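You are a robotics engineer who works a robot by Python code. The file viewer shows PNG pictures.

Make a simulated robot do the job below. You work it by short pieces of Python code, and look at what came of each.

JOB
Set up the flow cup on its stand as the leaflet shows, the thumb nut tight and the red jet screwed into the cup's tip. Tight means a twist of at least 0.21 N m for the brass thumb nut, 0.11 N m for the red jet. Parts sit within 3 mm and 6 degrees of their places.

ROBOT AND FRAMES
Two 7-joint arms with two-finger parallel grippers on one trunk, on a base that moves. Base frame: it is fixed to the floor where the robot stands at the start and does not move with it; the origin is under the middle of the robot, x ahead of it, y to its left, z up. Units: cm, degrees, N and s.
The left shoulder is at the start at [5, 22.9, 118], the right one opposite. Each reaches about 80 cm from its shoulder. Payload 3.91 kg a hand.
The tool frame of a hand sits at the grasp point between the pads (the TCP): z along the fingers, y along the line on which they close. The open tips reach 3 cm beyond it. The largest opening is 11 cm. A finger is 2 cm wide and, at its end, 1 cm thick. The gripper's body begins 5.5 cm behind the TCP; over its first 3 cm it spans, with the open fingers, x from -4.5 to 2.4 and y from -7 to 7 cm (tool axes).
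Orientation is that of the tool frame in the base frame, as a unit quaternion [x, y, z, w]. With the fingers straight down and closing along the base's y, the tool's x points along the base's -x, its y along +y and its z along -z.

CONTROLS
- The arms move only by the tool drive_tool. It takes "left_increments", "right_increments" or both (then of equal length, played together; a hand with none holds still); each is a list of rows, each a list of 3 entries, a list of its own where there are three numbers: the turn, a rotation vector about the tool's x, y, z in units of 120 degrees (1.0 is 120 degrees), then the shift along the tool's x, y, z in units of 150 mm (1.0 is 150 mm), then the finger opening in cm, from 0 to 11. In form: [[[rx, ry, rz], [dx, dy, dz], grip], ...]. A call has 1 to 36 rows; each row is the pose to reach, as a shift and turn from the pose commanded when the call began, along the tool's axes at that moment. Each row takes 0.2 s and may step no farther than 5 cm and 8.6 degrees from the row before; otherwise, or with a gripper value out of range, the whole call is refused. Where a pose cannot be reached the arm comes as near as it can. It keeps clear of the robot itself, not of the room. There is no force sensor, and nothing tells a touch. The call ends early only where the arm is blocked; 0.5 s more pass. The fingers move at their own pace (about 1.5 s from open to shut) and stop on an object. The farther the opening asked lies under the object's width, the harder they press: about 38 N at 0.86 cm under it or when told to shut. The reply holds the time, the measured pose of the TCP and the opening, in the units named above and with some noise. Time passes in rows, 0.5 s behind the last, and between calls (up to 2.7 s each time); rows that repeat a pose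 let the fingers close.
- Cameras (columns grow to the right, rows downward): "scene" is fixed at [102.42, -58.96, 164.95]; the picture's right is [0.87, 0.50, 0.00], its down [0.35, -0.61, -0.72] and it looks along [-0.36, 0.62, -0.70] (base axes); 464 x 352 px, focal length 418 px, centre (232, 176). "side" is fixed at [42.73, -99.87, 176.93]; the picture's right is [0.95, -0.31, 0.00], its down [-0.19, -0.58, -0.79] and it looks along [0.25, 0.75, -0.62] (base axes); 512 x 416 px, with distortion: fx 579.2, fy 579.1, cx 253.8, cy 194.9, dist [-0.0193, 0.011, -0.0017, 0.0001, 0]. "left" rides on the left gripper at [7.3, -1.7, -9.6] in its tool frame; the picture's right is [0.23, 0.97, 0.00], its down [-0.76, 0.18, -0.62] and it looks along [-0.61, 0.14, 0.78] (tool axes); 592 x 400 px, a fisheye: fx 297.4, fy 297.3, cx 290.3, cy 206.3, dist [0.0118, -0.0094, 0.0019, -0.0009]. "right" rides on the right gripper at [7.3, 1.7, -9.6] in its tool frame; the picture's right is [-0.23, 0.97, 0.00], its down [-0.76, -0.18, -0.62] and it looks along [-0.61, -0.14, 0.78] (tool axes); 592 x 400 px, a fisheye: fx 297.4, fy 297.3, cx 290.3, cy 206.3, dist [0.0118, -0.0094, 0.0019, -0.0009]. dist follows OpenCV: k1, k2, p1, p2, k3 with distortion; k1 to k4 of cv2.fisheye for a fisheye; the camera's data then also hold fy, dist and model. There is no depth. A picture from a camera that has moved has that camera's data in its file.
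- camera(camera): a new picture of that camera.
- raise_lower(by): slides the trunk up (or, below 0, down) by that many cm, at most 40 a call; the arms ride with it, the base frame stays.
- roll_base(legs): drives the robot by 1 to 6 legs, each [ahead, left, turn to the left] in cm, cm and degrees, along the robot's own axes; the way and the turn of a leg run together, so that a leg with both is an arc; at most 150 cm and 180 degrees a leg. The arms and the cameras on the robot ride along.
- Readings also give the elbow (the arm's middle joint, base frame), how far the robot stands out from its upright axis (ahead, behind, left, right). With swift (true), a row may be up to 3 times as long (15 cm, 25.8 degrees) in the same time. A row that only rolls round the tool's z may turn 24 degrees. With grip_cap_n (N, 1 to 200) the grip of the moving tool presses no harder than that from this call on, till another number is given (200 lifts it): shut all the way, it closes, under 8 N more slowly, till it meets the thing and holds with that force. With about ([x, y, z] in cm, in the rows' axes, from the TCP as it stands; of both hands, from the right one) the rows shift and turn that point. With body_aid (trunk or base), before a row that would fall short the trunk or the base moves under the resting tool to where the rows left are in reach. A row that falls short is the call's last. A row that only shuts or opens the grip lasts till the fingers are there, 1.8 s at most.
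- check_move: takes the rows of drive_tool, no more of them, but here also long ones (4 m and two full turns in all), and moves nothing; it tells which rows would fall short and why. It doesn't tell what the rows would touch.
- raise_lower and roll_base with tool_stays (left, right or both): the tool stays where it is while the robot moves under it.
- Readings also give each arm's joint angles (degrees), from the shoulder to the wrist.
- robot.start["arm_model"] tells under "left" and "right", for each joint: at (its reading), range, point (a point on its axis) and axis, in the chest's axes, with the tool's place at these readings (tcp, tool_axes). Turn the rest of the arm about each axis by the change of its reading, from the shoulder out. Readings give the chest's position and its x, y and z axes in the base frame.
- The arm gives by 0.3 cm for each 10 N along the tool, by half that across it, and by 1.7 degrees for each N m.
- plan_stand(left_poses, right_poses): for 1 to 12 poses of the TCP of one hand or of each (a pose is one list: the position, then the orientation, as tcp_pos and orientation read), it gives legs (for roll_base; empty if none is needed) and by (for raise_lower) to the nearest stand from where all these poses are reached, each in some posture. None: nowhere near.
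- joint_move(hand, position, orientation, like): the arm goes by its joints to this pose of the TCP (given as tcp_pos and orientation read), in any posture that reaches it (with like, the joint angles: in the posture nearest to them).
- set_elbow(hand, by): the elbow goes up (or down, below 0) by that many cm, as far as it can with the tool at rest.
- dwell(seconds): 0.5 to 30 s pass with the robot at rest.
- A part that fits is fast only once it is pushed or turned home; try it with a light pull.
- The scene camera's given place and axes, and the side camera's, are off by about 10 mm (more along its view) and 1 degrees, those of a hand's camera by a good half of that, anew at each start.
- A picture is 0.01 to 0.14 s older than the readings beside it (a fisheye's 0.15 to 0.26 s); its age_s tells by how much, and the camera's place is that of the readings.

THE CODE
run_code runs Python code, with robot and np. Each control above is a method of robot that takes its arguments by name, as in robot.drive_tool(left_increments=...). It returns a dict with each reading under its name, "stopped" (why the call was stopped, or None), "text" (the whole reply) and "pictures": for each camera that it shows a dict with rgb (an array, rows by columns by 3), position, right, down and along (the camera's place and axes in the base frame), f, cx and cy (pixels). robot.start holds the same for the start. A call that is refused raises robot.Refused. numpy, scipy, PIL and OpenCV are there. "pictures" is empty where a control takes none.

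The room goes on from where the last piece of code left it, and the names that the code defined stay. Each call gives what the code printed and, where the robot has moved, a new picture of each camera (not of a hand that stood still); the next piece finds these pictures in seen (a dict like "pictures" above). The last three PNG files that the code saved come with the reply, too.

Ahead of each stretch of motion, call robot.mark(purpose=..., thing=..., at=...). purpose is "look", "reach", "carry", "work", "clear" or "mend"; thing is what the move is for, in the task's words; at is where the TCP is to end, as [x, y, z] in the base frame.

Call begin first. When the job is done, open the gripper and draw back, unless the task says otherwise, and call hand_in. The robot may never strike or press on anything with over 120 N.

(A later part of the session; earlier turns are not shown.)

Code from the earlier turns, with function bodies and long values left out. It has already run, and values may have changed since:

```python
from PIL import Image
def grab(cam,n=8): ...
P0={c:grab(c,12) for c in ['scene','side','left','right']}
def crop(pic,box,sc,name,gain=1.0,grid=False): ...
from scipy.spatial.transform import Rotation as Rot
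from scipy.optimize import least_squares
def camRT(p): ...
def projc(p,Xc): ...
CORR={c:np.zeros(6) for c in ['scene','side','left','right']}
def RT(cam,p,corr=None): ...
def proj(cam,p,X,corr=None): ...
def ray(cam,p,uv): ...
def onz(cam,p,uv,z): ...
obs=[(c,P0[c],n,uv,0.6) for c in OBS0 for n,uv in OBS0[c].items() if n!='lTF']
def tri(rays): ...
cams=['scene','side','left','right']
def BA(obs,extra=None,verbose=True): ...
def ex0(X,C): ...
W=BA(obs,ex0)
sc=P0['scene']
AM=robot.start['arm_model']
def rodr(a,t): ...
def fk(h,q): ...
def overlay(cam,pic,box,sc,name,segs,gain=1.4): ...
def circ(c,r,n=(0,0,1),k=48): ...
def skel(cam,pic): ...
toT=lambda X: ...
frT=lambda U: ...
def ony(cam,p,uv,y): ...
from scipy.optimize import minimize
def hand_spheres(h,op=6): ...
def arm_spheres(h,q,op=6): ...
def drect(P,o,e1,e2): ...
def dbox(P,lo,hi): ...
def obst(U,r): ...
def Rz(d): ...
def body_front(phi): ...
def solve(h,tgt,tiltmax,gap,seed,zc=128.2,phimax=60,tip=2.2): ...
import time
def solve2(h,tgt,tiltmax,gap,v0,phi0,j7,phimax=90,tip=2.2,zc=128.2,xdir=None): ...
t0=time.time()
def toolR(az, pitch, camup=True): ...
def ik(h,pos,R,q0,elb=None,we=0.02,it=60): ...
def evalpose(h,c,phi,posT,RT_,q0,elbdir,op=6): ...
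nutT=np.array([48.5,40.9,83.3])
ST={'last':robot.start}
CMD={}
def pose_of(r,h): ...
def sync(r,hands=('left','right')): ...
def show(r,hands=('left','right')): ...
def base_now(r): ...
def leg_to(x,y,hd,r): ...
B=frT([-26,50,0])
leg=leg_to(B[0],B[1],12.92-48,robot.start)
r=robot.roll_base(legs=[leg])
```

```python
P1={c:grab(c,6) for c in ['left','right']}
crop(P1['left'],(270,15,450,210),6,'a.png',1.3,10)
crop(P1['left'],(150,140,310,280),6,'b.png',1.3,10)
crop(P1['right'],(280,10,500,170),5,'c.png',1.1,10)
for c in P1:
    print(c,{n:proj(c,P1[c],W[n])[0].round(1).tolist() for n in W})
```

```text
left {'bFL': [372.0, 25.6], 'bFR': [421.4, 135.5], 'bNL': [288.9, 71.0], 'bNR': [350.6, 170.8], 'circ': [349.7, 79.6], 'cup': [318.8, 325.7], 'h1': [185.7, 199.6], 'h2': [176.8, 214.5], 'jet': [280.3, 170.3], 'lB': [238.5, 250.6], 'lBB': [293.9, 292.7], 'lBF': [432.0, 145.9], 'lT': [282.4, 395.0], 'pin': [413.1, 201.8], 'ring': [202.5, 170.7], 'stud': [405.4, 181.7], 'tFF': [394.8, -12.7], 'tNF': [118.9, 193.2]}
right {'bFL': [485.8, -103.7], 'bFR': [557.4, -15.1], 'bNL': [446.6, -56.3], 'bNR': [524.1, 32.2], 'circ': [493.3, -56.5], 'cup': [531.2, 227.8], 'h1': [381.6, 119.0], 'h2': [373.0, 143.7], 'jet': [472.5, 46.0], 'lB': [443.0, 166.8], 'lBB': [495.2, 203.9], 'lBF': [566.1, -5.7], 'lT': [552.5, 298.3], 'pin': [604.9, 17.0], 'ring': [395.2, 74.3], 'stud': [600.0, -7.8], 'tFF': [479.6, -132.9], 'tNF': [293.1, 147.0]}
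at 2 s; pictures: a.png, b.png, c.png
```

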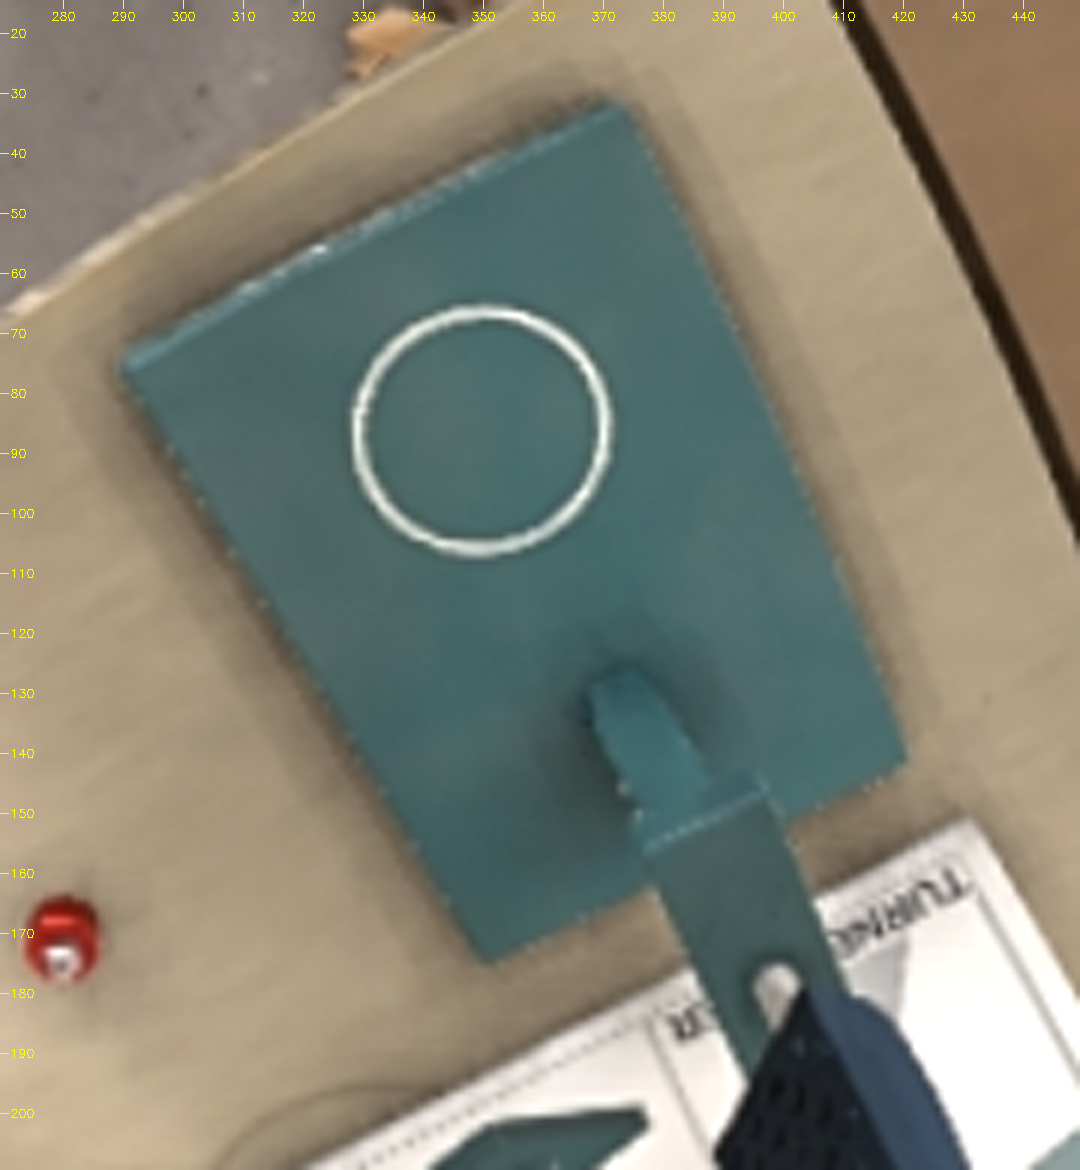

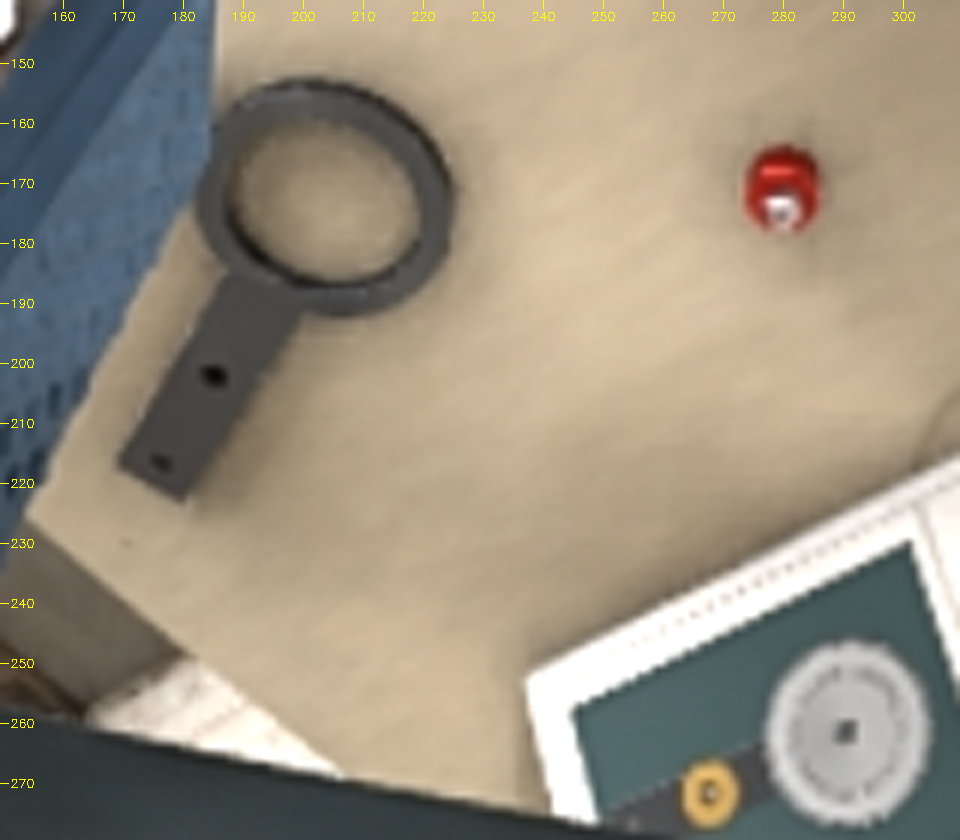

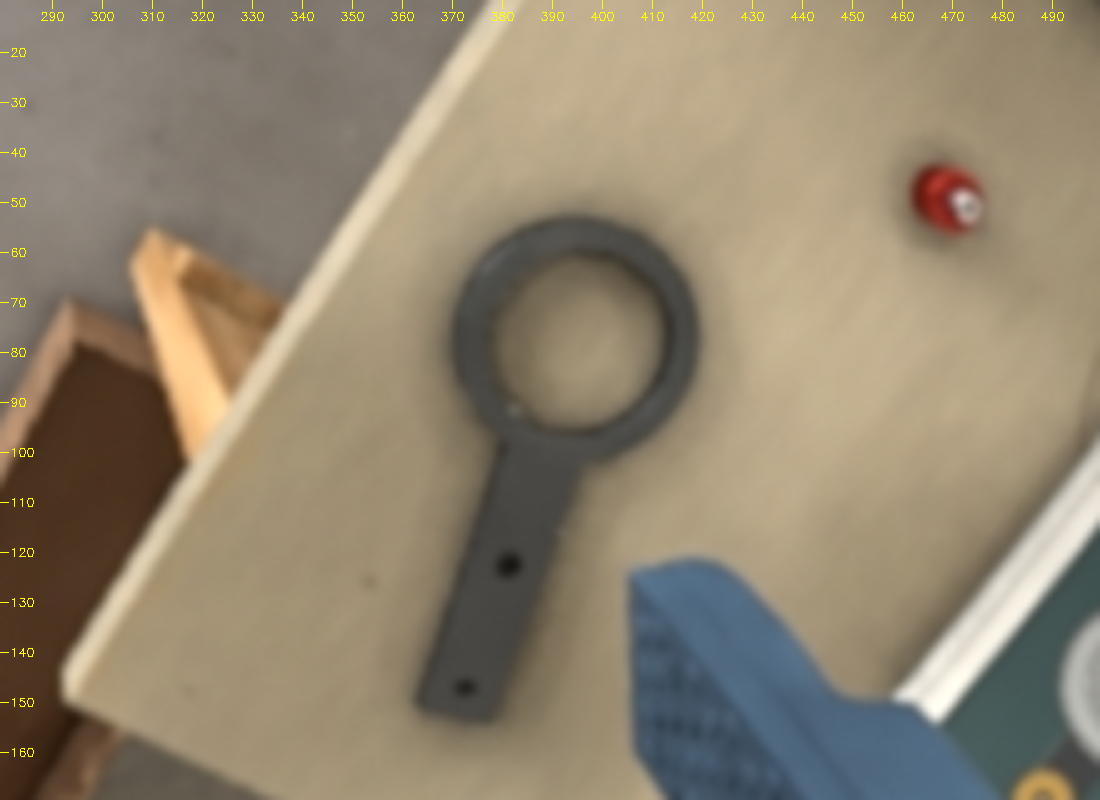

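```python
def px(box,sc,X,Y): return (box[0]+X/sc-0.5,box[1]+Y/sc-0.5)
def addobs(cam,pic,box,sc,d,s=0.6):
    for n,(X,Y) in d.items(): obs.append((cam,pic,n,px(box,sc,X,Y),s))
addobs('left',P1['left'],(270,15),6,dict(bFL=(625,113),bNL=(124,372),bNR=(487,966),bFR=(909,759),circ=(482,430),jet=(61,963),lBF=(969,817)))
addobs('left',P1['left'],(150,140),6,dict(h1=(214,375),h2=(161,463),ring=(326,200),lB=(524,676)))
addobs('right',P1['right'],(280,10),5,dict(h1=(509,565),h2=(465,688),ring=(577,344),jet=(966,207),tNF=(72,700)))
from scipy.sparse import lil_matrix
TOOLPTS=[]   # (cam, pic, point in tool frame, uv, sigma)
def BA(obs,extra=None,verbose=True,X0d=None):
    names=sorted({o[2] for o in obs}); 
    pics=[]; 
    for c,p,n,uv,s in obs:
        if c in('left','right') and not any(p is q for q in pics): pics.append(p)
    pid=[next((i for i,q in enumerate(pics) if q is o[1]),-1) for o in obs]
    X0=np.array([W[nm] if nm in W else tri([ray(c,p,uv) for c,p,n,uv,s in obs if n==nm]) for nm in names])
    groups={}
    for k,(c,p,n,uv,s) in enumerate(obs): groups.setdefault(id(p),[c,p,pid[k],[],[],[]]); g=groups[id(p)]; g[3].append(names.index(n)); g[4].append(uv); g[5].append(s)
    npz=24+6*len(pics)
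    def res(v):
        C={c:v[6*i:6*i+6] for i,c in enumerate(cams)}; N=v[24:npz].reshape(-1,6); XA=v[npz:].reshape(-1,3)
        r=[((proj(c,p,XA[ix],C[c]+(N[i] if i>=0 else 0))-np.array(uv))/np.array(s)[:,None]).ravel() for c,p,i,ix,uv,s in groups.values()]
        r.append((N/np.array([.1,.1,.1,.06,.06,.06])).ravel())
        for c in cams:
            k=0.6 if c in('left','right') else 1
            r.append(C[c]/(k*np.array([.6,.6,.6,.6,.6,1.0])))
        for c,Xt,uv,s in TOOLPTS: r.append((proj(c,TPIC[c],Xt,C[c])[0]-uv)/s)
        if extra: r.append(np.ravel(extra(dict(zip(names,XA)),C)))
        return np.concatenate(r)
    so=least_squares(res,np.r_[np.concatenate([CORR[c] for c in cams]),np.zeros(6*len(pics)),X0.ravel()],loss='soft_l1',f_scale=1.5)
    cov=np.linalg.inv(so.jac.T@so.jac); sd_=np.sqrt(np.diag(cov))
    for i,c in enumerate(cams): CORR[c]=so.x[6*i:6*i+6]
    for i,p in enumerate(pics): p['nz']=so.x[24+6*i:30+6*i]
    X=dict(zip(names,so.x[npz:].reshape(-1,3))); SD=dict(zip(names,sd_[npz:].reshape(-1,3)))
    if verbose:
        for i,c in enumerate(cams): print(c,CORR[c],'+-',sd_[6*i:6*i+6])
        for n in (names if verbose is True else verbose): print(n,X[n],'+-',SD[n],[ (c[:2],np.round(proj(c,p,X[n],CORR[c]+p.get('nz',0))[0]-uv,1).tolist()) for c,p,m,uv,s in obs if m==n])
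    W.update(X); return X
# the hand cameras in their tool frames
TPIC={}
for h in ('left','right'):
    p=dict(P0[h]); tp,tR=pose_of(robot.start,h)
    p['position']=tR.T@(p['position']-tp)
    for k in('right','down','along'): p[k]=tR.T@p[k]
    TPIC[h]=p; print(h,p['position'].round(3).tolist(),p['right'],p['down'],p['along'])
BA(obs,ex0)
def fingerbox(op=11):
    S=[]
    for sg in(-1,1):
        y=sg*op/2
        S.append(([(1,y,-3),(1,y,3),(-1,y,3),(-1,y,-3)],(255,255,0))); S.append(([(1,y,3),(1,y+sg,3),(1,y+sg,0)],(255,0,0)))
    return S
TPIC['left']['rgb']=P1['left']['rgb'];TPIC['right']['rgb']=P1['right']['rgb']
overlay('left',TPIC['left'],(80,110,500,300),3,'a.png',fingerbox(),1.3)
overlay('right',TPIC['right'],(80,110,500,300),3,'b.png',fingerbox(),1.3)
```

```text
left [7.38, -1.49, -9.5] [0.23 0.97 0.  ] [-0.76  0.18 -0.62] [-0.61  0.14  0.78]
right [7.137, 1.651, -9.694] [-0.23  0.97 -0.  ] [-0.76 -0.18 -0.62] [-0.61 -0.14  0.78]
scene [ 0.39  0.89  0.41 -0.25  0.49 -1.22] +- [0.22 0.31 0.31 0.53 0.48 0.77]
side [-0.19 -0.29 -0.29 -0.04  0.02 -1.98] +- [0.22 0.24 0.26 0.48 0.5  0.92]
left [-0.08  0.16 -0.38 -0.53 -0.5  -0.66] +- [0.26 0.25 0.24 0.4  0.34 0.36]
right [-0.03  0.05  0.18 -0.15  0.12  0.23] +- [0.26 0.27 0.25 0.27 0.29 0.35]
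bFL [51.04 18.18 82.81] +- [0.33 0.45 0.56] [('sc', [0.7, 0.1]), ('si', [0.0, -0.1]), ('ri', [0.0, -0.2]), ('le', [-0.2, 0.9]), ('le', [-0.3, -0.5])]
bFR [69.6  21.29 82.81] +- [0.47 0.5  0.56] [('sc', [0.2, -0.6]), ('le', [-0.2, 0.1]), ('le', [-0.1, -0.0])]
bNL [53.09  5.4  82.86] +- [0.31 0.35 0.56] [('sc', [0.2, -0.0]), ('si', [0.1, -0.2]), ('le', [0.1, -0.3]), ('le', [-0.1, 0.1])]
bNR [71.77  8.49 82.82] +- [0.45 0.4  0.56] [('sc', [0.1, -0.1]), ('si', [0.3, -0.6]), ('le', [-0.3, -0.2])]
circ [57.32 12.73 82.85] +- [0.35 0.41 0.56] [('sc', [-0.0, 0.1]), ('si', [-0.0, 0.6]), ('ri', [-0.4, 0.7]), ('le', [0.7, -0.4]), ('le', [0.1, -0.2])]
cup [107.06  -9.68  88.48] +- [0.7  0.47 0.64] [('sc', [0.0, -0.1]), ('si', [0.1, 0.1])]
h1 [ 66.27 -20.64  82.38] +- [0.36 0.24 0.54] [('sc', [0.0, 0.1]), ('si', [0.1, 0.4]), ('ri', [-0.1, -0.4]), ('le', [0.5, -0.1]), ('ri', [0.0, 0.1])]
h2 [ 68.5  -24.46  82.42] +- [0.37 0.24 0.54] [('sc', [-0.1, -0.2]), ('si', [0.2, 0.2]), ('ri', [-0.2, -0.3]), ('le', [0.2, -0.1]), ('ri', [0.2, 0.1])]
jet [67.01 -2.02 83.52] +- [0.39 0.31 0.54] [('sc', [-0.0, 0.3]), ('si', [-0.2, 0.4]), ('ri', [-0.0, 0.5]), ('le', [-0.4, 0.6]), ('le', [0.3, -0.2]), ('ri', [-0.1, -0.4])]
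lB [ 81.88 -18.26  82.08] +- [0.49 0.29 0.56] [('sc', [-0.6, 0.2]), ('si', [0.0, -0.1]), ('ri', [0.0, -0.2]), ('le', [0.5, 0.4])]
lBB [101.   -13.66  81.35] +- [0.66 0.43 0.66] [('sc', [-0.0, -0.1]), ('si', [0.1, 0.1])]
lBF [72.49 23.03 82.06] +- [0.5  0.52 0.59] [('sc', [0.1, -0.0]), ('si', [-0.1, 0.0]), ('le', [-0.1, 0.0])]
lT [ 97.08 -14.47 107.96] +- [0.57 0.42 0.5 ] [('sc', [-0.0, 0.1]), ('si', [-0.1, -0.1])]
pin [69.07 14.62 97.34] +- [0.43 0.53 0.54] [('sc', [-0.0, 0.2]), ('si', [-0.1, -0.2])]
ring [ 62.46 -14.3   82.16] +- [0.34 0.25 0.55] [('sc', [-0.2, -0.6]), ('si', [-0.2, 0.3]), ('ri', [0.1, 0.8]), ('le', [-0.6, 0.6]), ('ri', [0.2, -0.5])]
stud [64.73 13.9  98.73] +- [0.4  0.52 0.53] [('sc', [-0.0, 0.1]), ('si', [-0.1, -0.1])]
tFF [46.73 23.39 81.41] +- [0.34 0.51 0.57] [('sc', [-0.2, -0.2]), ('si', [-0.2, -0.0]), ('le', [-0.1, 0.3])]
tNF [ 59.69 -33.69  81.45] +- [0.31 0.24 0.56] [('sc', [0.1, 0.6]), ('si', [-0.1, -0.6]), ('ri', [0.4, -0.2]), ('le', [0.0, -0.8]), ('ri', [-0.2, 0.4])]
at 2 s; pictures: a.png, b.png
```

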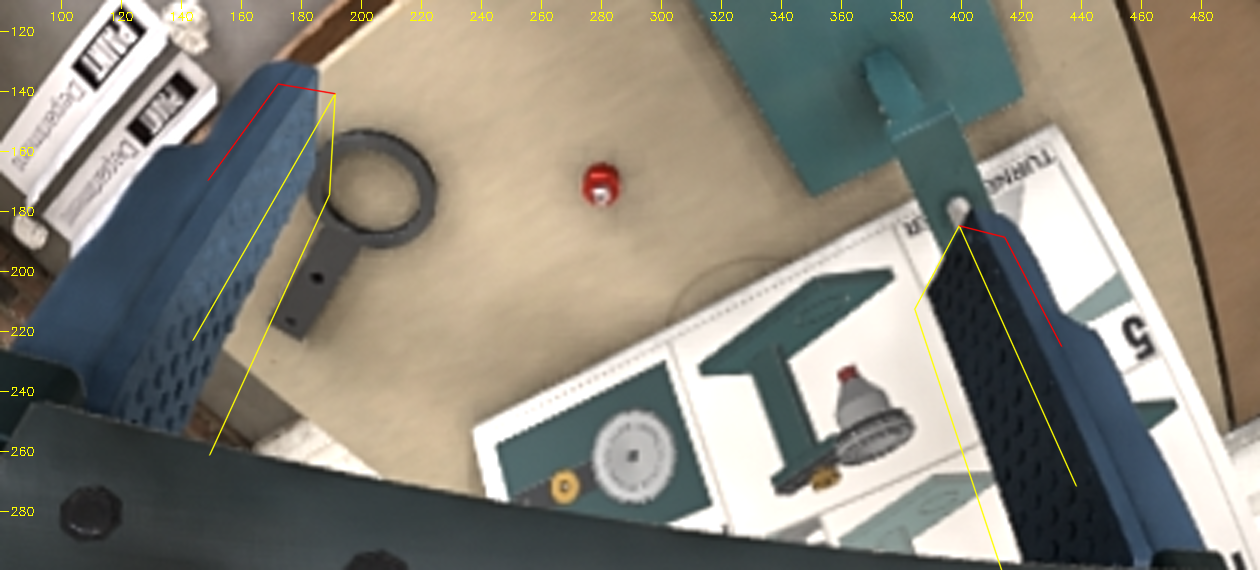

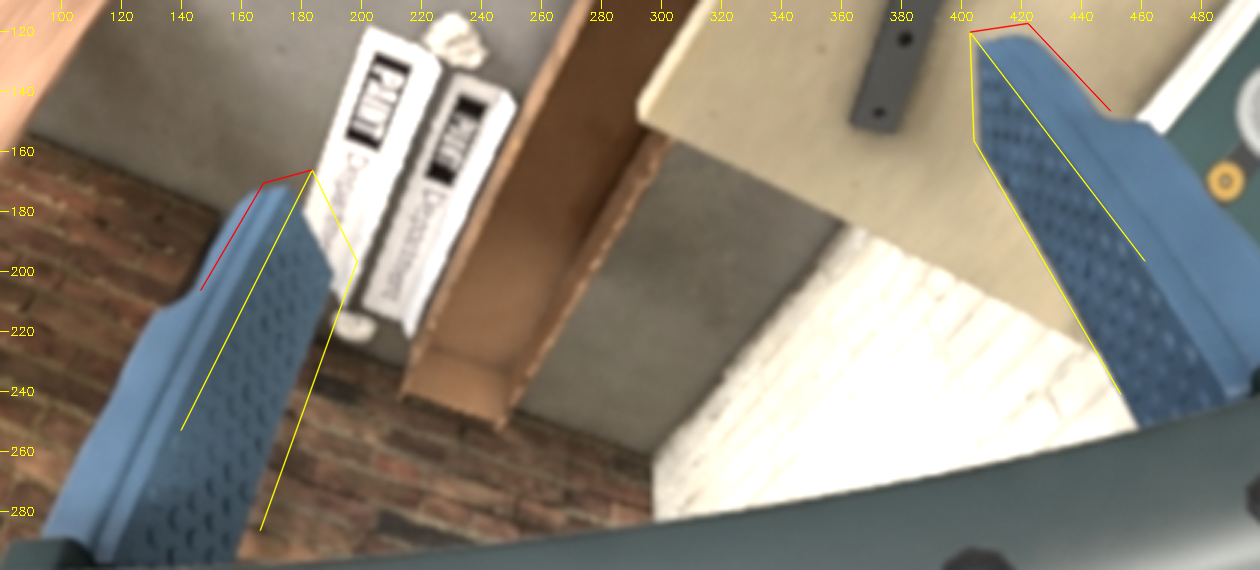

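```python
for h in ('left','right'):
    p=P1[h]; tp,tR=pose_of(ST['last'],h)
    print(h,(tR.T@(p['position']-tp)).round(3).tolist(),[(tR.T@p[k]).round(4).tolist() for k in('right','down','along')])
    p=TPIC[h]; print(h,p['position'].round(3).tolist(),[p[k].round(4).tolist() for k in('right','down','along')])
print(ST['last']['left_orientation'],ST['last']['left_tcp_pos'])
def multi(items,name):
    ims=[]
    for pic,box,sc_,g in items:
        crop(pic,box,sc_,'_t.jpg',g,10); ims.append(Image.open('_t.jpg').copy())
    Wd=sum(i.width for i in ims); Hh=max(i.height for i in ims); o=Image.new('RGB',(Wd,Hh)); x=0
    for i in ims: o.paste(i,(x,0)); x+=i.width
    o.save(name)
multi([(P1['left'],(150,120,210,190),10,1.4),(P0['left'],(375,165,435,235),10,1.8)],'a.png')
multi([(P1['right'],(145,155,205,225),10,1.3),(P1['right'],(385,110,445,180),10,1.3)],'b.png')
```

```text
left [7.391, -1.492, -9.533] [[0.2276, 0.9738, 0.0018], [-0.7613, 0.1791, -0.6233], [-0.6072, 0.1405, 0.782]]
left [7.38, -1.49, -9.5] [[0.2273, 0.9738, 0.0008], [-0.7615, 0.1782, -0.6232], [-0.6071, 0.141, 0.782]]
right [7.063, 1.616, -9.533] [[-0.2262, 0.9741, 0.0021], [-0.7616, -0.1755, -0.6238], [-0.6073, -0.1427, 0.7816]]
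right [7.137, 1.651, -9.694] [[-0.2264, 0.974, -0.0001], [-0.7629, -0.1776, -0.6217], [-0.6056, -0.1407, 0.7833]]
[0.308, 0.951, 0.001, -0.001] [51.88, 6.34, 113.98]
at 2 s; pictures: a.png, b.png
```

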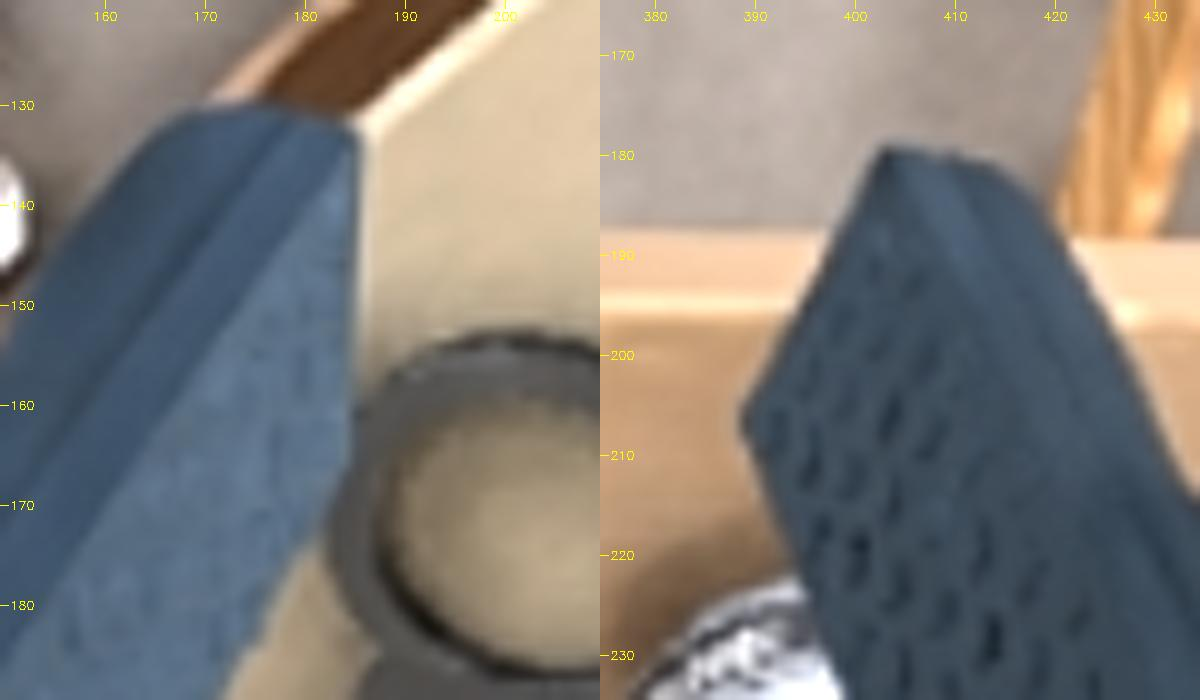

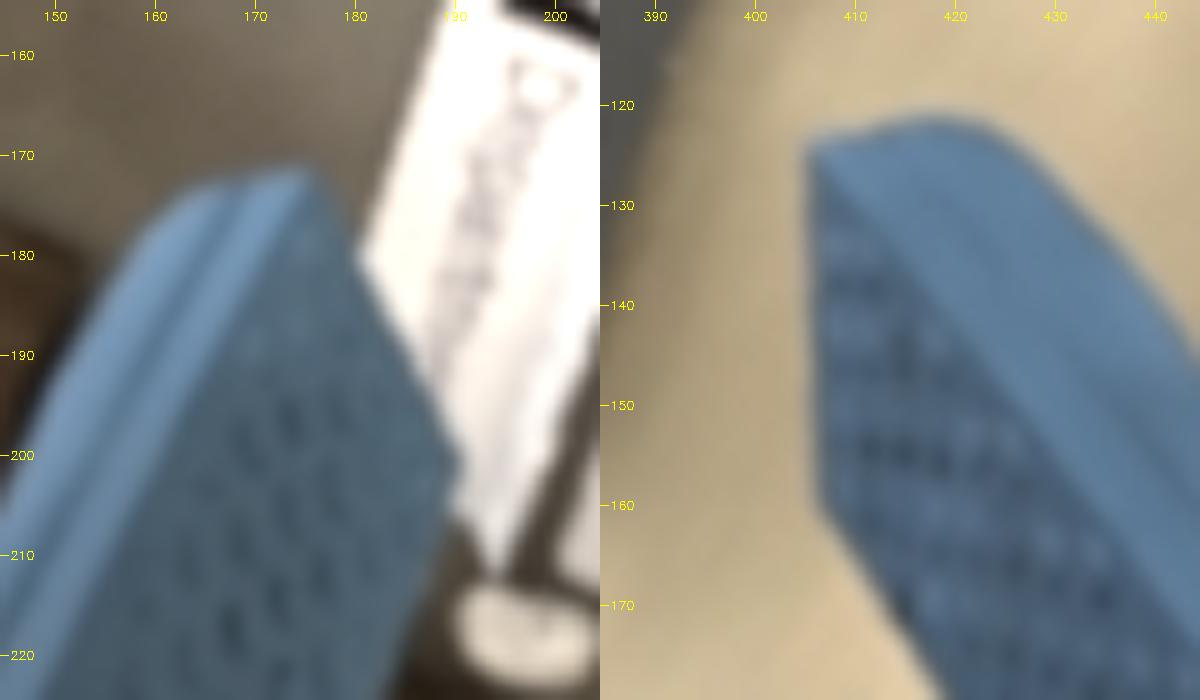

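```python
TPIC['left']['position']=np.array([7.385,-1.49,-9.52]); TPIC['right']['position']=np.array([7.10,1.635,-9.61])
for h,s_ in(('left',1),('right',-1)):
    TPIC[h]['right']=np.array([0.2270*s_,0.9739,0]); TPIC[h]['down']=np.array([-0.7620,0.1776*s_,-0.6228]); TPIC[h]['along']=np.array([-0.6066,0.1413*s_,0.7824])
TOOLPTS[:]=[('left',(1,-5.5,3),(185.4,132.5),.7),('left',(-1,-5.5,3),(184.5,165),1),('left',(1,5.5,3),(402.7,179),.7),('left',(-1,5.5,3),(388.3,206.5),.7),
('right',(1,-5.5,3),(175.5,171),.7),('right',(-1,-5.5,3),(190.7,200.5),.7),('right',(1,5.5,3),(405,123.7),.7),('right',(-1,5.5,3),(406,159.5),1)]
BA(obs,ex0)
for c,Xt,uv,s_ in TOOLPTS: print(c,Xt,proj(c,TPIC[c],Xt)[0]-uv)
print('nut',onz('scene',sc,(360.7,218.5),W['tNF'][2]+1.8))
```

```text
scene [ 0.3   1.    0.51 -0.17  0.85 -0.97] +- [0.23 0.26 0.27 0.51 0.46 0.55]
side [-0.29 -0.14 -0.22 -0.05  0.16 -1.58] +- [0.21 0.2  0.23 0.46 0.49 0.69]
left [ 0.29  0.05 -0.29 -0.47 -0.13  0.05] +- [0.22 0.19 0.17 0.06 0.06 0.06]
right [-0.25 -0.02  0.23  0.06 -0.23  0.79] +- [0.23 0.21 0.16 0.06 0.06 0.05]
bFL [51.43 18.15 82.27] +- [0.17 0.16 0.26] [('sc', [0.7, 0.1]), ('si', [-0.0, -0.1]), ('ri', [0.1, 0.0]), ('le', [-0.2, 0.7]), ('le', [-0.3, -0.7])]
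bFR [69.99 21.2  82.27] +- [0.27 0.2  0.27] [('sc', [0.1, -0.6]), ('le', [-0.2, 0.3]), ('le', [-0.2, -0.1])]
bNL [53.47  5.35 82.34] +- [0.17 0.12 0.25] [('sc', [0.2, 0.0]), ('si', [0.2, -0.1]), ('le', [-0.1, -0.4]), ('le', [0.0, -0.0])]
bNR [72.13  8.39 82.3 ] +- [0.25 0.16 0.26] [('sc', [0.0, -0.1]), ('si', [0.3, -0.6]), ('le', [-0.3, -0.2])]
circ [57.7  12.67 82.32] +- [0.19 0.14 0.25] [('sc', [-0.0, 0.1]), ('si', [0.0, 0.6]), ('ri', [-0.5, 1.1]), ('le', [0.6, -0.4]), ('le', [0.2, -0.4])]
cup [107.37  -9.81  87.97] +- [0.42 0.39 0.48] [('sc', [0.0, -0.1]), ('si', [0.1, 0.1])]
h1 [ 66.55 -20.67  81.87] +- [0.21 0.16 0.26] [('sc', [0.0, 0.1]), ('si', [0.1, 0.5]), ('ri', [-0.1, -0.4]), ('le', [0.5, -0.0]), ('ri', [0.1, 0.1])]
h2 [ 68.77 -24.5   81.91] +- [0.22 0.18 0.26] [('sc', [-0.0, -0.2]), ('si', [0.2, 0.2]), ('ri', [-0.2, -0.3]), ('le', [0.2, -0.0]), ('ri', [0.2, 0.0])]
jet [67.32 -2.08 83.  ] +- [0.21 0.14 0.26] [('sc', [-0.1, 0.3]), ('si', [-0.2, 0.4]), ('ri', [-0.2, 0.5]), ('le', [-0.5, 0.6]), ('le', [0.5, -0.4]), ('ri', [0.1, -0.4])]
lB [ 82.17 -18.32  81.55] +- [0.29 0.19 0.29] [('sc', [-0.6, 0.2]), ('si', [-0.0, -0.1]), ('ri', [0.0, -0.5]), ('le', [0.5, 0.8])]
lBB [101.3  -13.79  80.84] +- [0.39 0.35 0.48] [('sc', [-0.0, -0.1]), ('si', [0.1, 0.1])]
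lBF [72.89 22.94 81.52] +- [0.28 0.24 0.32] [('sc', [0.1, -0.0]), ('si', [-0.1, -0.0]), ('le', [-0.1, 0.0])]
lT [ 97.35 -14.57 107.49] +- [0.35 0.37 0.36] [('sc', [-0.0, 0.2]), ('si', [-0.1, -0.2])]
pin [69.44 14.56 96.81] +- [0.25 0.39 0.35] [('sc', [-0.0, 0.2]), ('si', [-0.1, -0.2])]
ring [ 62.76 -14.33  81.65] +- [0.19 0.14 0.27] [('sc', [-0.3, -0.6]), ('si', [-0.2, 0.3]), ('ri', [0.0, 1.0]), ('le', [-0.5, 0.5]), ('ri', [0.3, -0.5])]
stud [65.1  13.85 98.2 ] +- [0.24 0.39 0.34] [('sc', [-0.0, 0.1]), ('si', [-0.1, -0.1])]
tFF [47.15 23.36 80.9 ] +- [0.2  0.2  0.27] [('sc', [-0.2, -0.3]), ('si', [-0.1, -0.1]), ('le', [-0.2, 0.2])]
tNF [ 59.94 -33.71  80.96] +- [0.19 0.2  0.27] [('sc', [0.2, 0.6]), ('si', [-0.0, -0.6]), ('ri', [0.4, -0.1]), ('le', [0.2, -1.0]), ('ri', [-0.3, 0.3])]
left (1, -5.5, 3) [ 0.57 -0.41]
left (-1, -5.5, 3) [-0.3   2.71]
left (1, 5.5, 3) [ 0.18 -0.82]
left (-1, 5.5, 3) [-0.76  1.12]
right (1, -5.5, 3) [-0.17 -0.33]
right (-1, -5.5, 3) [0.82 1.45]
right (1, 5.5, 3) [-0.27 -1.51]
right (-1, 5.5, 3) [-0.07  0.53]
nut [98.84 17.32 82.76]
at 2 s; pictures: none, as the robot has not moved
```

```python
from scipy.interpolate import CubicSpline, PchipInterpolator
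from scipy.spatial.transform import RotationSpline, Slerp
aT=np.radians(12.63); TU=np.array([np.cos(aT),np.sin(aT),0]); TV=np.array([-np.sin(aT),np.cos(aT),0]); TO=np.array([59.94,-33.71,0]); RTb=np.array([TU,TV,[0,0,1]]).T
def obst(U,r):
    return dict(leaf=drect(U,(25.0,10.2,81.6),(0,42.2,0),(15.7,0,25.9))-0.2-r,
      strut=drect(U,(43.5,18.4,81),(0,25.8,0),(-6.5,0,19.8))-0.2-r,
      nb=drect(U,(40.8,69,81.5),(0,42,0),(15.7,0,25.9))-0.2-r,
      wall=62-U[:,0]-r, table=np.where(U[:,0]>-r,U[:,2]-81-r,99),
      stand=np.minimum(dbox(U,(11,43.5,81),(21.5,47,99)),dbox(U,(4,41.8,95),(12.5,50,98)))-r)
def ang(Ra,Rb): return np.degrees(Rot.from_matrix(Ra.T@Rb).magnitude())
def dense(h,wps,N=400,start=None):
    p0,R0,g0=start or CMD[h]; P=[p0];Rs=[R0];G=[g0]
    for w in wps: P.append(np.array(w[0],float)); Rs.append(Rs[-1] if w[1] is None else w[1]); G.append(G[-1] if len(w)<3 or w[2] is None else w[2])
    P=np.array(P); d=[max(np.linalg.norm(P[i+1]-P[i])/4.0,ang(Rs[i],Rs[i+1])/7.5,0.05) for i in range(len(P)-1)]
    t=np.r_[0,np.cumsum(d)]; tt=np.linspace(0,t[-1],N)
    pp=PchipInterpolator(t,P)(tt); rs=Rot.from_matrix(np.array(Rs))
    rr=Slerp(t,rs)(tt)
    return pp,rr,np.interp(tt,t,G)
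def cost(D,vmax,wmax):
    pp,rr,gg=D; c=np.maximum(np.linalg.norm(np.diff(pp,axis=0),axis=1)/vmax,np.degrees((rr[:-1].inv()*rr[1:]).magnitude())/wmax)+1e-6
    return np.r_[0,np.cumsum(c)]
def sample(D,n,vmax,wmax,ramp=2.0):
    pp,rr,gg=D; c=cost(D,vmax,wmax); k=np.arange(n)+0.5
    v=np.minimum(1,np.minimum(k/ramp,(n-k)/ramp)); s=np.cumsum(v)/v.sum()*c[-1]
    ix=np.interp(s,c,np.arange(len(c))); ar=np.arange(len(c))
    P=np.array([np.interp(ix,ar,pp[:,j]) for j in range(3)]).T
    return list(zip(P,Slerp(ar,rr)(np.clip(ix,0,ar[-1])).as_matrix(),np.interp(ix,ar,gg)))
def torows(h,poses):
    p0,R0,_=CMD[h]
    return [[(np.degrees(Rot.from_matrix(R0.T@R).as_rotvec())/120).tolist(),(R0.T@(p-p0)/15).tolist(),float(np.clip(g,0,11))] for p,R,g in poses]
def plan(vmax=4.0,wmax=8.0,n=None,**paths):
    Ds={h:dense(h,w) for h,w in paths.items()}
    n=n or max(2,max(int(np.ceil(cost(D,vmax,wmax)[-1]+2)) for D in Ds.values()))
    return {h:sample(D,n,vmax,wmax) for h,D in Ds.items()}
LOG=[]
def run(pl,quiet=False,**kw):
    n=len(next(iter(pl.values())))
    for a in range(0,n,36):
        r=robot.drive_tool(**{h+'_increments':torows(h,p[a:a+36]) for h,p in pl.items()},**kw)
        for h,p in pl.items(): CMD[h]=list(p[a:a+36][-1])
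        ST['last']=r; LOG.append((r['time'],{h:(pose_of(r,h),[np.array(x) for x in CMD[h]]) for h in CMD}))
        if r['stopped']: print('STOPPED',r['text']); break
    if not quiet: show(r,list(pl))
    return r
def check(pl):
    r=robot.check_move(**{h+'_increments':torows(h,p[:36]) for h,p in pl.items()}); print(r['text']); return r
def simulate(h,poses,elbdir=None,q0=None,every=2,base=None):
    r=ST['last']; c=np.array(r['chest position']); Rc=np.array(r['chest axes']).T
    if base is not None: c,Rc=base
    q=np.array(r[h+'_joint angles'] if q0 is None else q0,float)
    for i,(p,R,g) in enumerate(poses):
        pl_,Rl=Rc.T@(p-c),Rc.T@R; S=np.array(AM[h]['point'][1]); Wp=pl_-19*Rl[:,2]
        e=None if elbdir is None else (S+Wp)/2+25*np.array(elbdir)/np.linalg.norm(elbdir)
        q,err=ik(h,pl_,Rl,q,e,it=20); P,rr,tc,Rt,pts=arm_spheres(h,q,g); U=toT(c+P@Rc.T)
        if i%every==0 or i==len(poses)-1: print(i,toT(p).round(),q.round(),round(err,1),{k:float(round(v.min(),1)) for k,v in obst(U,rr).items() if v.min()<9},toT(c+Rc@pts[3]).round())
    return q
def RT_(az,pitch,camup=True): return RTb@toolR(az,pitch,camup)
nut=np.array([98.84,17.32,82.3]); print(toT(nut))
Rg=RT_(270,45)
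wp=[(frT([24,55,113]),RT_(200,80),7),(frT([44,56,103]),RT_(255,58),5.5),(nut-9*Rg[:,2],Rg,5.5)]
pl=plan(left=wp); print(len(pl['left'])); simulate('left',pl['left']); print(); simulate('left',pl['left'],(0.3,0.3,-0.6),every=3)
check(pl)
```

```text
[49.12 41.29 82.3 ]
23
0 [  2.  41. 114.] [106.  45. -68. 136. -58. 104. -81.] 0.0 {} [ 24.  59. 125.]
2 [  6.  45. 114.] [104.  61. -67. 137. -56. 106. -81.] 0.0 {} [ 25.  67. 123.]
4 [ 11.  49. 114.] [103.  76. -67. 135. -57. 110. -82.] 0.0 {} [ 22.  75. 121.]
6 [ 17.  52. 114.] [101.  86. -68. 129. -61. 112. -83.] 0.0 {} [ 20.  80. 119.]
8 [ 22.  54. 113.] [ 99.  91. -70. 120. -65. 113. -82.] 0.0 {} [ 19.  82. 119.]
10 [ 27.  56. 113.] [ 97.  92. -72. 109. -68. 111. -80.] 0.0 {} [ 18.  82. 119.]
12 [ 33.  56. 111.] [ 94.  92. -75.  96. -69. 104. -79.] 0.0 {'leaf': 4.5} [ 18.  82. 119.]
14 [ 38.  57. 108.] [ 91.  90. -78.  83. -67.  96. -78.] 0.0 {'leaf': 0.5} [ 19.  81. 118.]
16 [ 43.  56. 104.] [ 87.  87. -82.  72. -62.  86. -76.] 0.0 {'leaf': 3.0} [ 20.  80. 118.]
18 [47. 54. 98.] [ 80.  82. -87.  62. -51.  72. -79.] 0.0 {'leaf': 4.5, 'strut': 8.7, 'nb': 6.1, 'wall': 7.2} [ 21.  78. 117.]
20 [49. 50. 92.] [ 71.  74. -89.  54. -39.  60. -84.] 0.0 {'leaf': 5.5, 'strut': 4.8, 'nb': 3.8, 'wall': 6.0, 'table': 8.2} [ 23.  74. 115.]
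22 [49. 48. 89.] [ 66.  69. -88.  50. -33.  56. -87.] 0.0 {'leaf': 6.5, 'strut': 3.2, 'nb': 4.1, 'wall': 5.8, 'table': 5.1} [ 23.  72. 113.]

0 [  2.  41. 114.] [ 78.  27. -37. 135. -60. 114. -64.] 7.8 {} [ 22.  50. 114.]
3 [  9.  47. 114.] [ 69.  49. -22. 136. -55. 114. -63.] 8.6 {} [ 25.  62. 112.]
6 [ 17.  52. 114.] [ 49.  69.  -6. 128. -63. 114. -73.] 7.7 {} [ 22.  74. 112.]
9 [ 24.  55. 113.] [ 30.  76.   8. 114. -73. 114. -74.] 6.9 {} [ 20.  78. 113.]
12 [ 33.  56. 111.] [ 27.  67.  17.  96. -88. 114. -74.] 7.4 {'leaf': 3.9} [ 20.  76. 109.]
15 [ 41.  56. 106.] [  41.   48.   29.   77. -125.  114.  -81.] 10.5 {'leaf': 2.5} [ 22.  67. 104.]
18 [47. 54. 98.] [  43.   38.   38.   62. -142.  114.  -84.] 2.4 {'leaf': 4.6, 'nb': 5.9, 'wall': 6.4} [ 21.  63. 102.]
21 [49. 48. 89.] [  39.   34.   37.   51. -137.   98.  -83.] 0.0 {'leaf': 5.0, 'strut': 3.6, 'nb': 3.9, 'wall': 5.8, 'table': 5.9, 'stand': 7.6} [19. 61. 99.]
22 [49. 48. 89.] [  39.   33.   37.   50. -137.   96.  -83.] 0.0 {'leaf': 4.7, 'strut': 3.2, 'nb': 4.1, 'wall': 5.8, 'table': 5.1, 'stand': 7.4} [19. 61. 99.]
every row is in reach
at 2 s; pictures: scene, side
```

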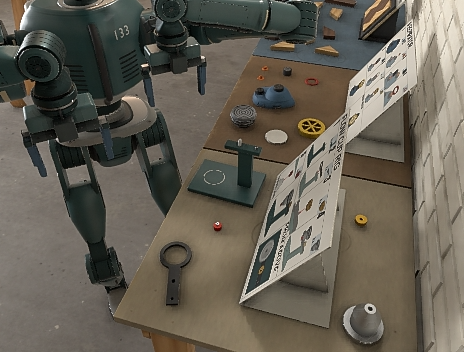

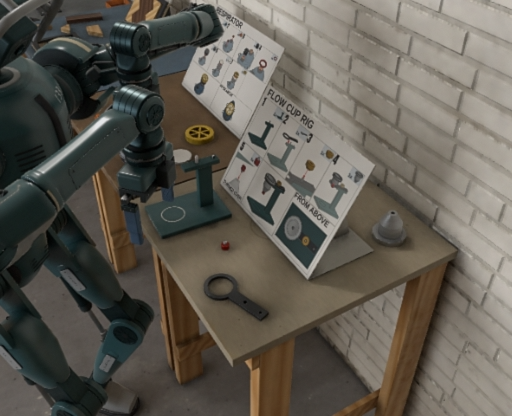

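```python
wp=[(frT([22,58,112]),RT_(190,78),7),(frT([38,61.5,107]),RT_(235,68),5.5),(frT([48,55,98]),RT_(265,58),5.5)]
pl=plan(left=wp); print(len(pl['left'])); simulate('left',pl['left'],every=1); print(); simulate('left',pl['left'],(0.0,0.5,-0.3),every=3)
t=robot.check_move(left_increments=torows('left',pl['left'])); print(t['text'], t.keys())
```

```text
20
0 [  2.  42. 114.] [106.  45. -68. 136. -58. 104. -81.] 0.0 {} [ 24.  59. 125.]
1 [  3.  44. 114.] [105.  53. -67. 138. -56. 105. -81.] 0.0 {} [ 25.  63. 124.]
2 [  6.  46. 114.] [104.  63. -66. 139. -54. 107. -82.] 0.0 {} [ 24.  69. 122.]
3 [  9.  49. 114.] [103.  73. -65. 138. -54. 109. -85.] 0.0 {} [ 23.  74. 121.]
4 [ 12.  52. 113.] [101.  82. -66. 136. -55. 111. -87.] 0.0 {} [ 21.  78. 120.]
5 [ 14.  54. 113.] [100.  88. -66. 133. -57. 112. -90.] 0.0 {} [ 19.  81. 119.]
6 [ 17.  55. 113.] [ 99.  93. -68. 129. -60. 113. -91.] 0.0 {} [ 18.  83. 119.]
7 [ 20.  57. 112.] [ 97.  96. -69. 124. -62. 114. -92.] 0.0 {} [ 17.  84. 118.]
8 [ 22.  58. 112.] [ 96.  98. -70. 119. -64. 114. -92.] 0.0 {} [ 16.  84. 118.]
9 [ 25.  59. 111.] [ 95.  99. -71. 113. -66. 113. -92.] 0.0 {} [ 15.  85. 118.]
10 [ 28.  60. 111.] [ 94. 100. -73. 107. -68. 111. -91.] 0.0 {} [ 15.  85. 118.]
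11 [ 31.  61. 110.] [ 93.  99. -74. 100. -69. 109. -90.] 0.0 {'leaf': 7.9} [ 15.  85. 118.]
12 [ 33.  62. 109.] [ 92.  98. -75.  94. -69. 106. -89.] 0.0 {'leaf': 6.2} [ 16.  85. 118.]
13 [ 36.  62. 108.] [ 91.  96. -77.  87. -69. 103. -86.] 0.0 {'leaf': 5.4} [ 17.  84. 118.]
14 [ 39.  61. 107.] [ 90.  94. -78.  81. -69. 100. -84.] 0.0 {'leaf': 5.4} [ 17.  83. 118.]
15 [ 41.  60. 105.] [ 89.  92. -81.  76. -67.  94. -81.] 0.0 {'leaf': 6.3} [ 18.  82. 118.]
16 [ 44.  59. 103.] [ 87.  89. -83.  71. -65.  87. -78.] 0.0 {'leaf': 6.0, 'nb': 7.7} [ 19.  81. 118.]
17 [ 46.  57. 100.] [ 84.  85. -85.  65. -61.  80. -76.] 0.0 {'leaf': 6.2, 'nb': 6.1, 'wall': 8.0} [ 20.  79. 118.]
18 [47. 56. 99.] [ 82.  82. -86.  62. -59.  75. -74.] 0.0 {'leaf': 5.4, 'nb': 5.4, 'wall': 6.7} [ 21.  78. 117.]
19 [48. 55. 98.] [ 81.  81. -87.  60. -58.  73. -73.] 0.0 {'leaf': 5.1, 'nb': 5.3, 'wall': 6.4} [ 22.  77. 117.]

0 [  2.  42. 114.] [ 91.  39. -53. 136. -60. 114. -74.] 0.2 {} [ 25.  56. 120.]
3 [  9.  49. 114.] [ 74.  63. -32. 138. -55. 114. -75.] 3.2 {} [ 24.  69. 115.]
6 [ 17.  55. 113.] [ 26.  76.  14. 128. -61. 114. -82.] 6.9 {} [ 20.  78. 112.]
9 [ 25.  59. 111.] [ 10.  72.  33. 112. -74. 114. -83.] 9.9 {} [ 19.  80. 110.]
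12 [ 33.  62. 109.] [  8.  70.  33.  93. -88. 114. -84.] 7.6 {'leaf': 2.2} [ 18.  80. 109.]
15 [ 41.  60. 105.] [ 21.  67.  20.  76. -98. 114. -78.] 2.1 {'leaf': 6.3} [ 20.  77. 108.]
18 [47. 56. 99.] [ 30.  64.   3.  62. -98.  98. -69.] 0.0 {'leaf': 5.4, 'nb': 5.4, 'wall': 6.7} [ 21.  74. 107.]
19 [48. 55. 98.] [ 31.  63.   1.  60. -98.  96. -69.] 0.0 {'leaf': 5.1, 'nb': 5.3, 'wall': 6.4} [ 21.  74. 107.]
every row is in reach dict_keys(['stopped', 'text', 'every row is in reach', 'pictures'])
at 2 s; pictures: scene, side
```

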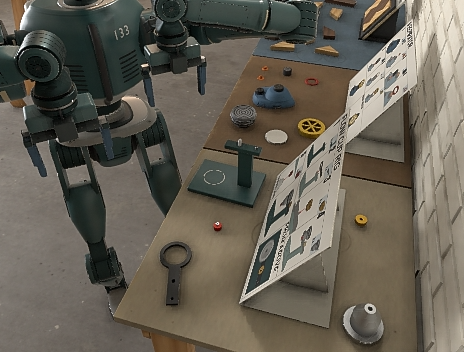

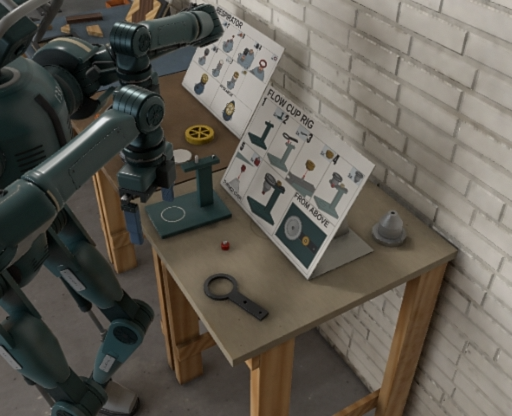

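```python
robot.mark(purpose='reach',thing='brass thumb nut',at=[98.5,18.9,84])
r=run(pl)
def snap(h,n=5):
    p=grab(h,n); p['tcp']=pose_of(ST['last'],h); p['cmd']=[np.array(x) for x in CMD[h]]; p['open']=ST['last'][h+'_opening']
    tp,tR=p['tcp']; print('cam in tool',(tR.T@(p['position']-tp)).round(2), 'in cmd',(CMD[h][1].T@(p['position']-CMD[h][0])).round(2))
    return p
L2=snap('left'); uv=proj('left',L2,nut)[0]; print(uv)
crop(L2,(0,0,592,400),2,'a.png',1.2,20)
```

```text
t 6.4 stopped None chest [22.97, 10.23, 118.21] base [22.86, 10.38, -36.0]
left [94.54 30.71 97.94] err [-0.21  0.26 -0.06] rot err(tool) [0.22 0.19 0.1 ] open 5.49 q [74.1, 81.0, -79.0, 60.6, -59.0, 73.4, -73.3] elbT [ 21.17  77.43 116.63]
cam in tool [ 7.29 -1.62 -9.62] in cmd [ 6.99 -1.4  -9.74]
[278.26  44.32]
at 6 s; pictures: scene, left, side, a.png
```

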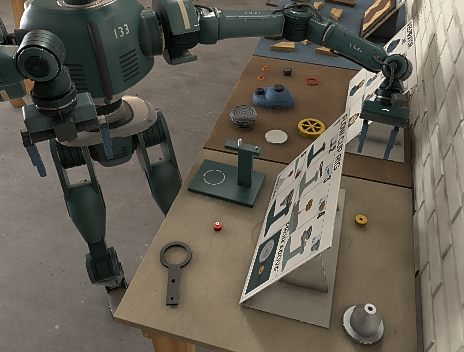

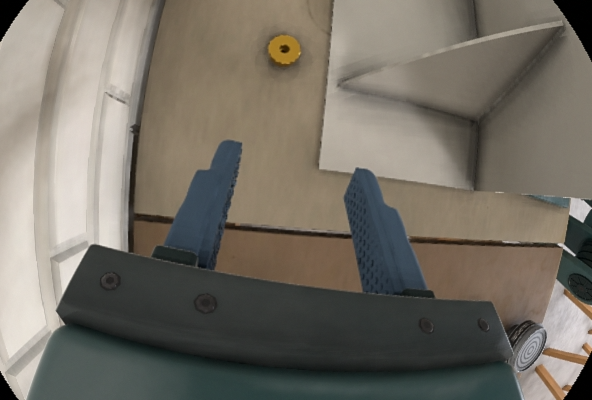

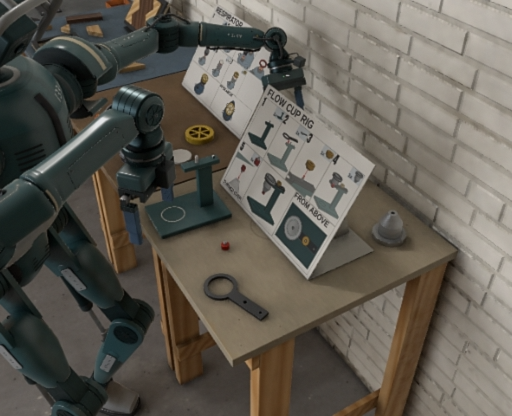

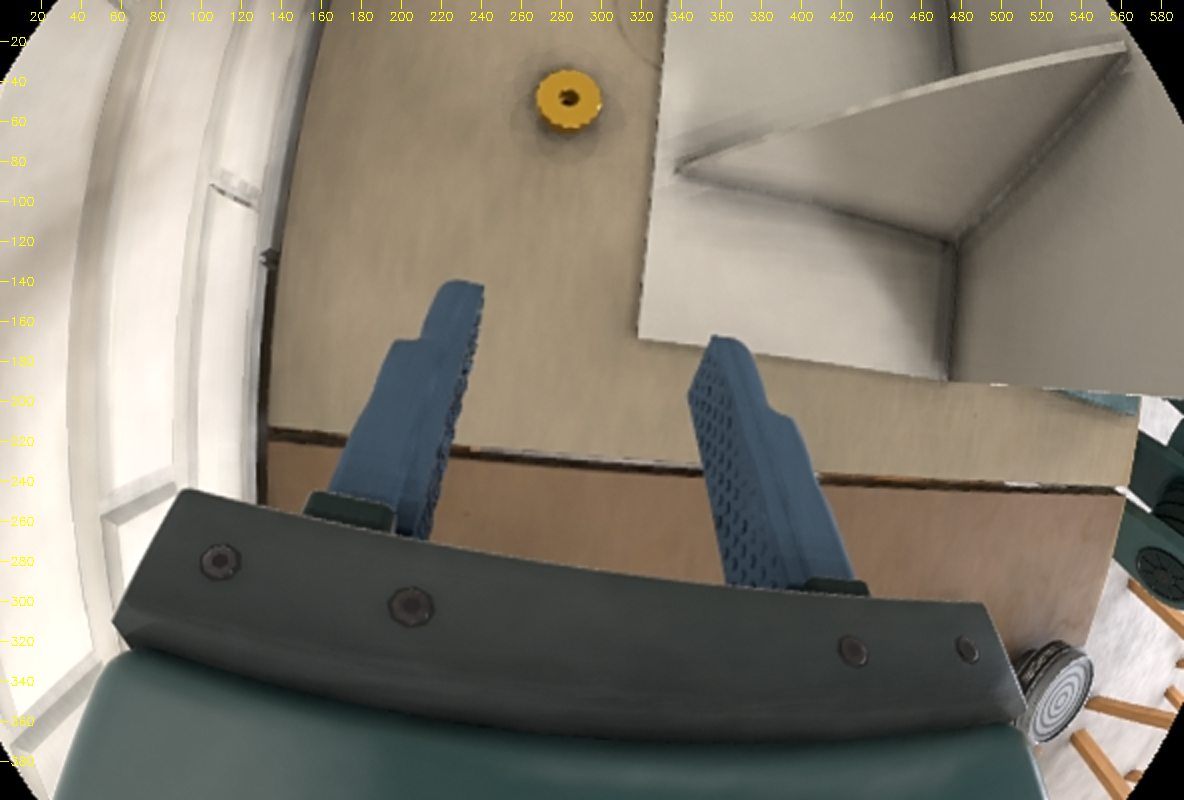

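```python
multi([(L2,(255,22,315,82),10,1.2),(P0['scene'],(345,200,385,240),15,1.3)],'a.png')
multi([(L2,(215,130,255,185),10,1.3),(L2,(310,155,380,210),10,1.2)],'b.png')
```

```text
at 6 s; pictures: a.png, b.png
```

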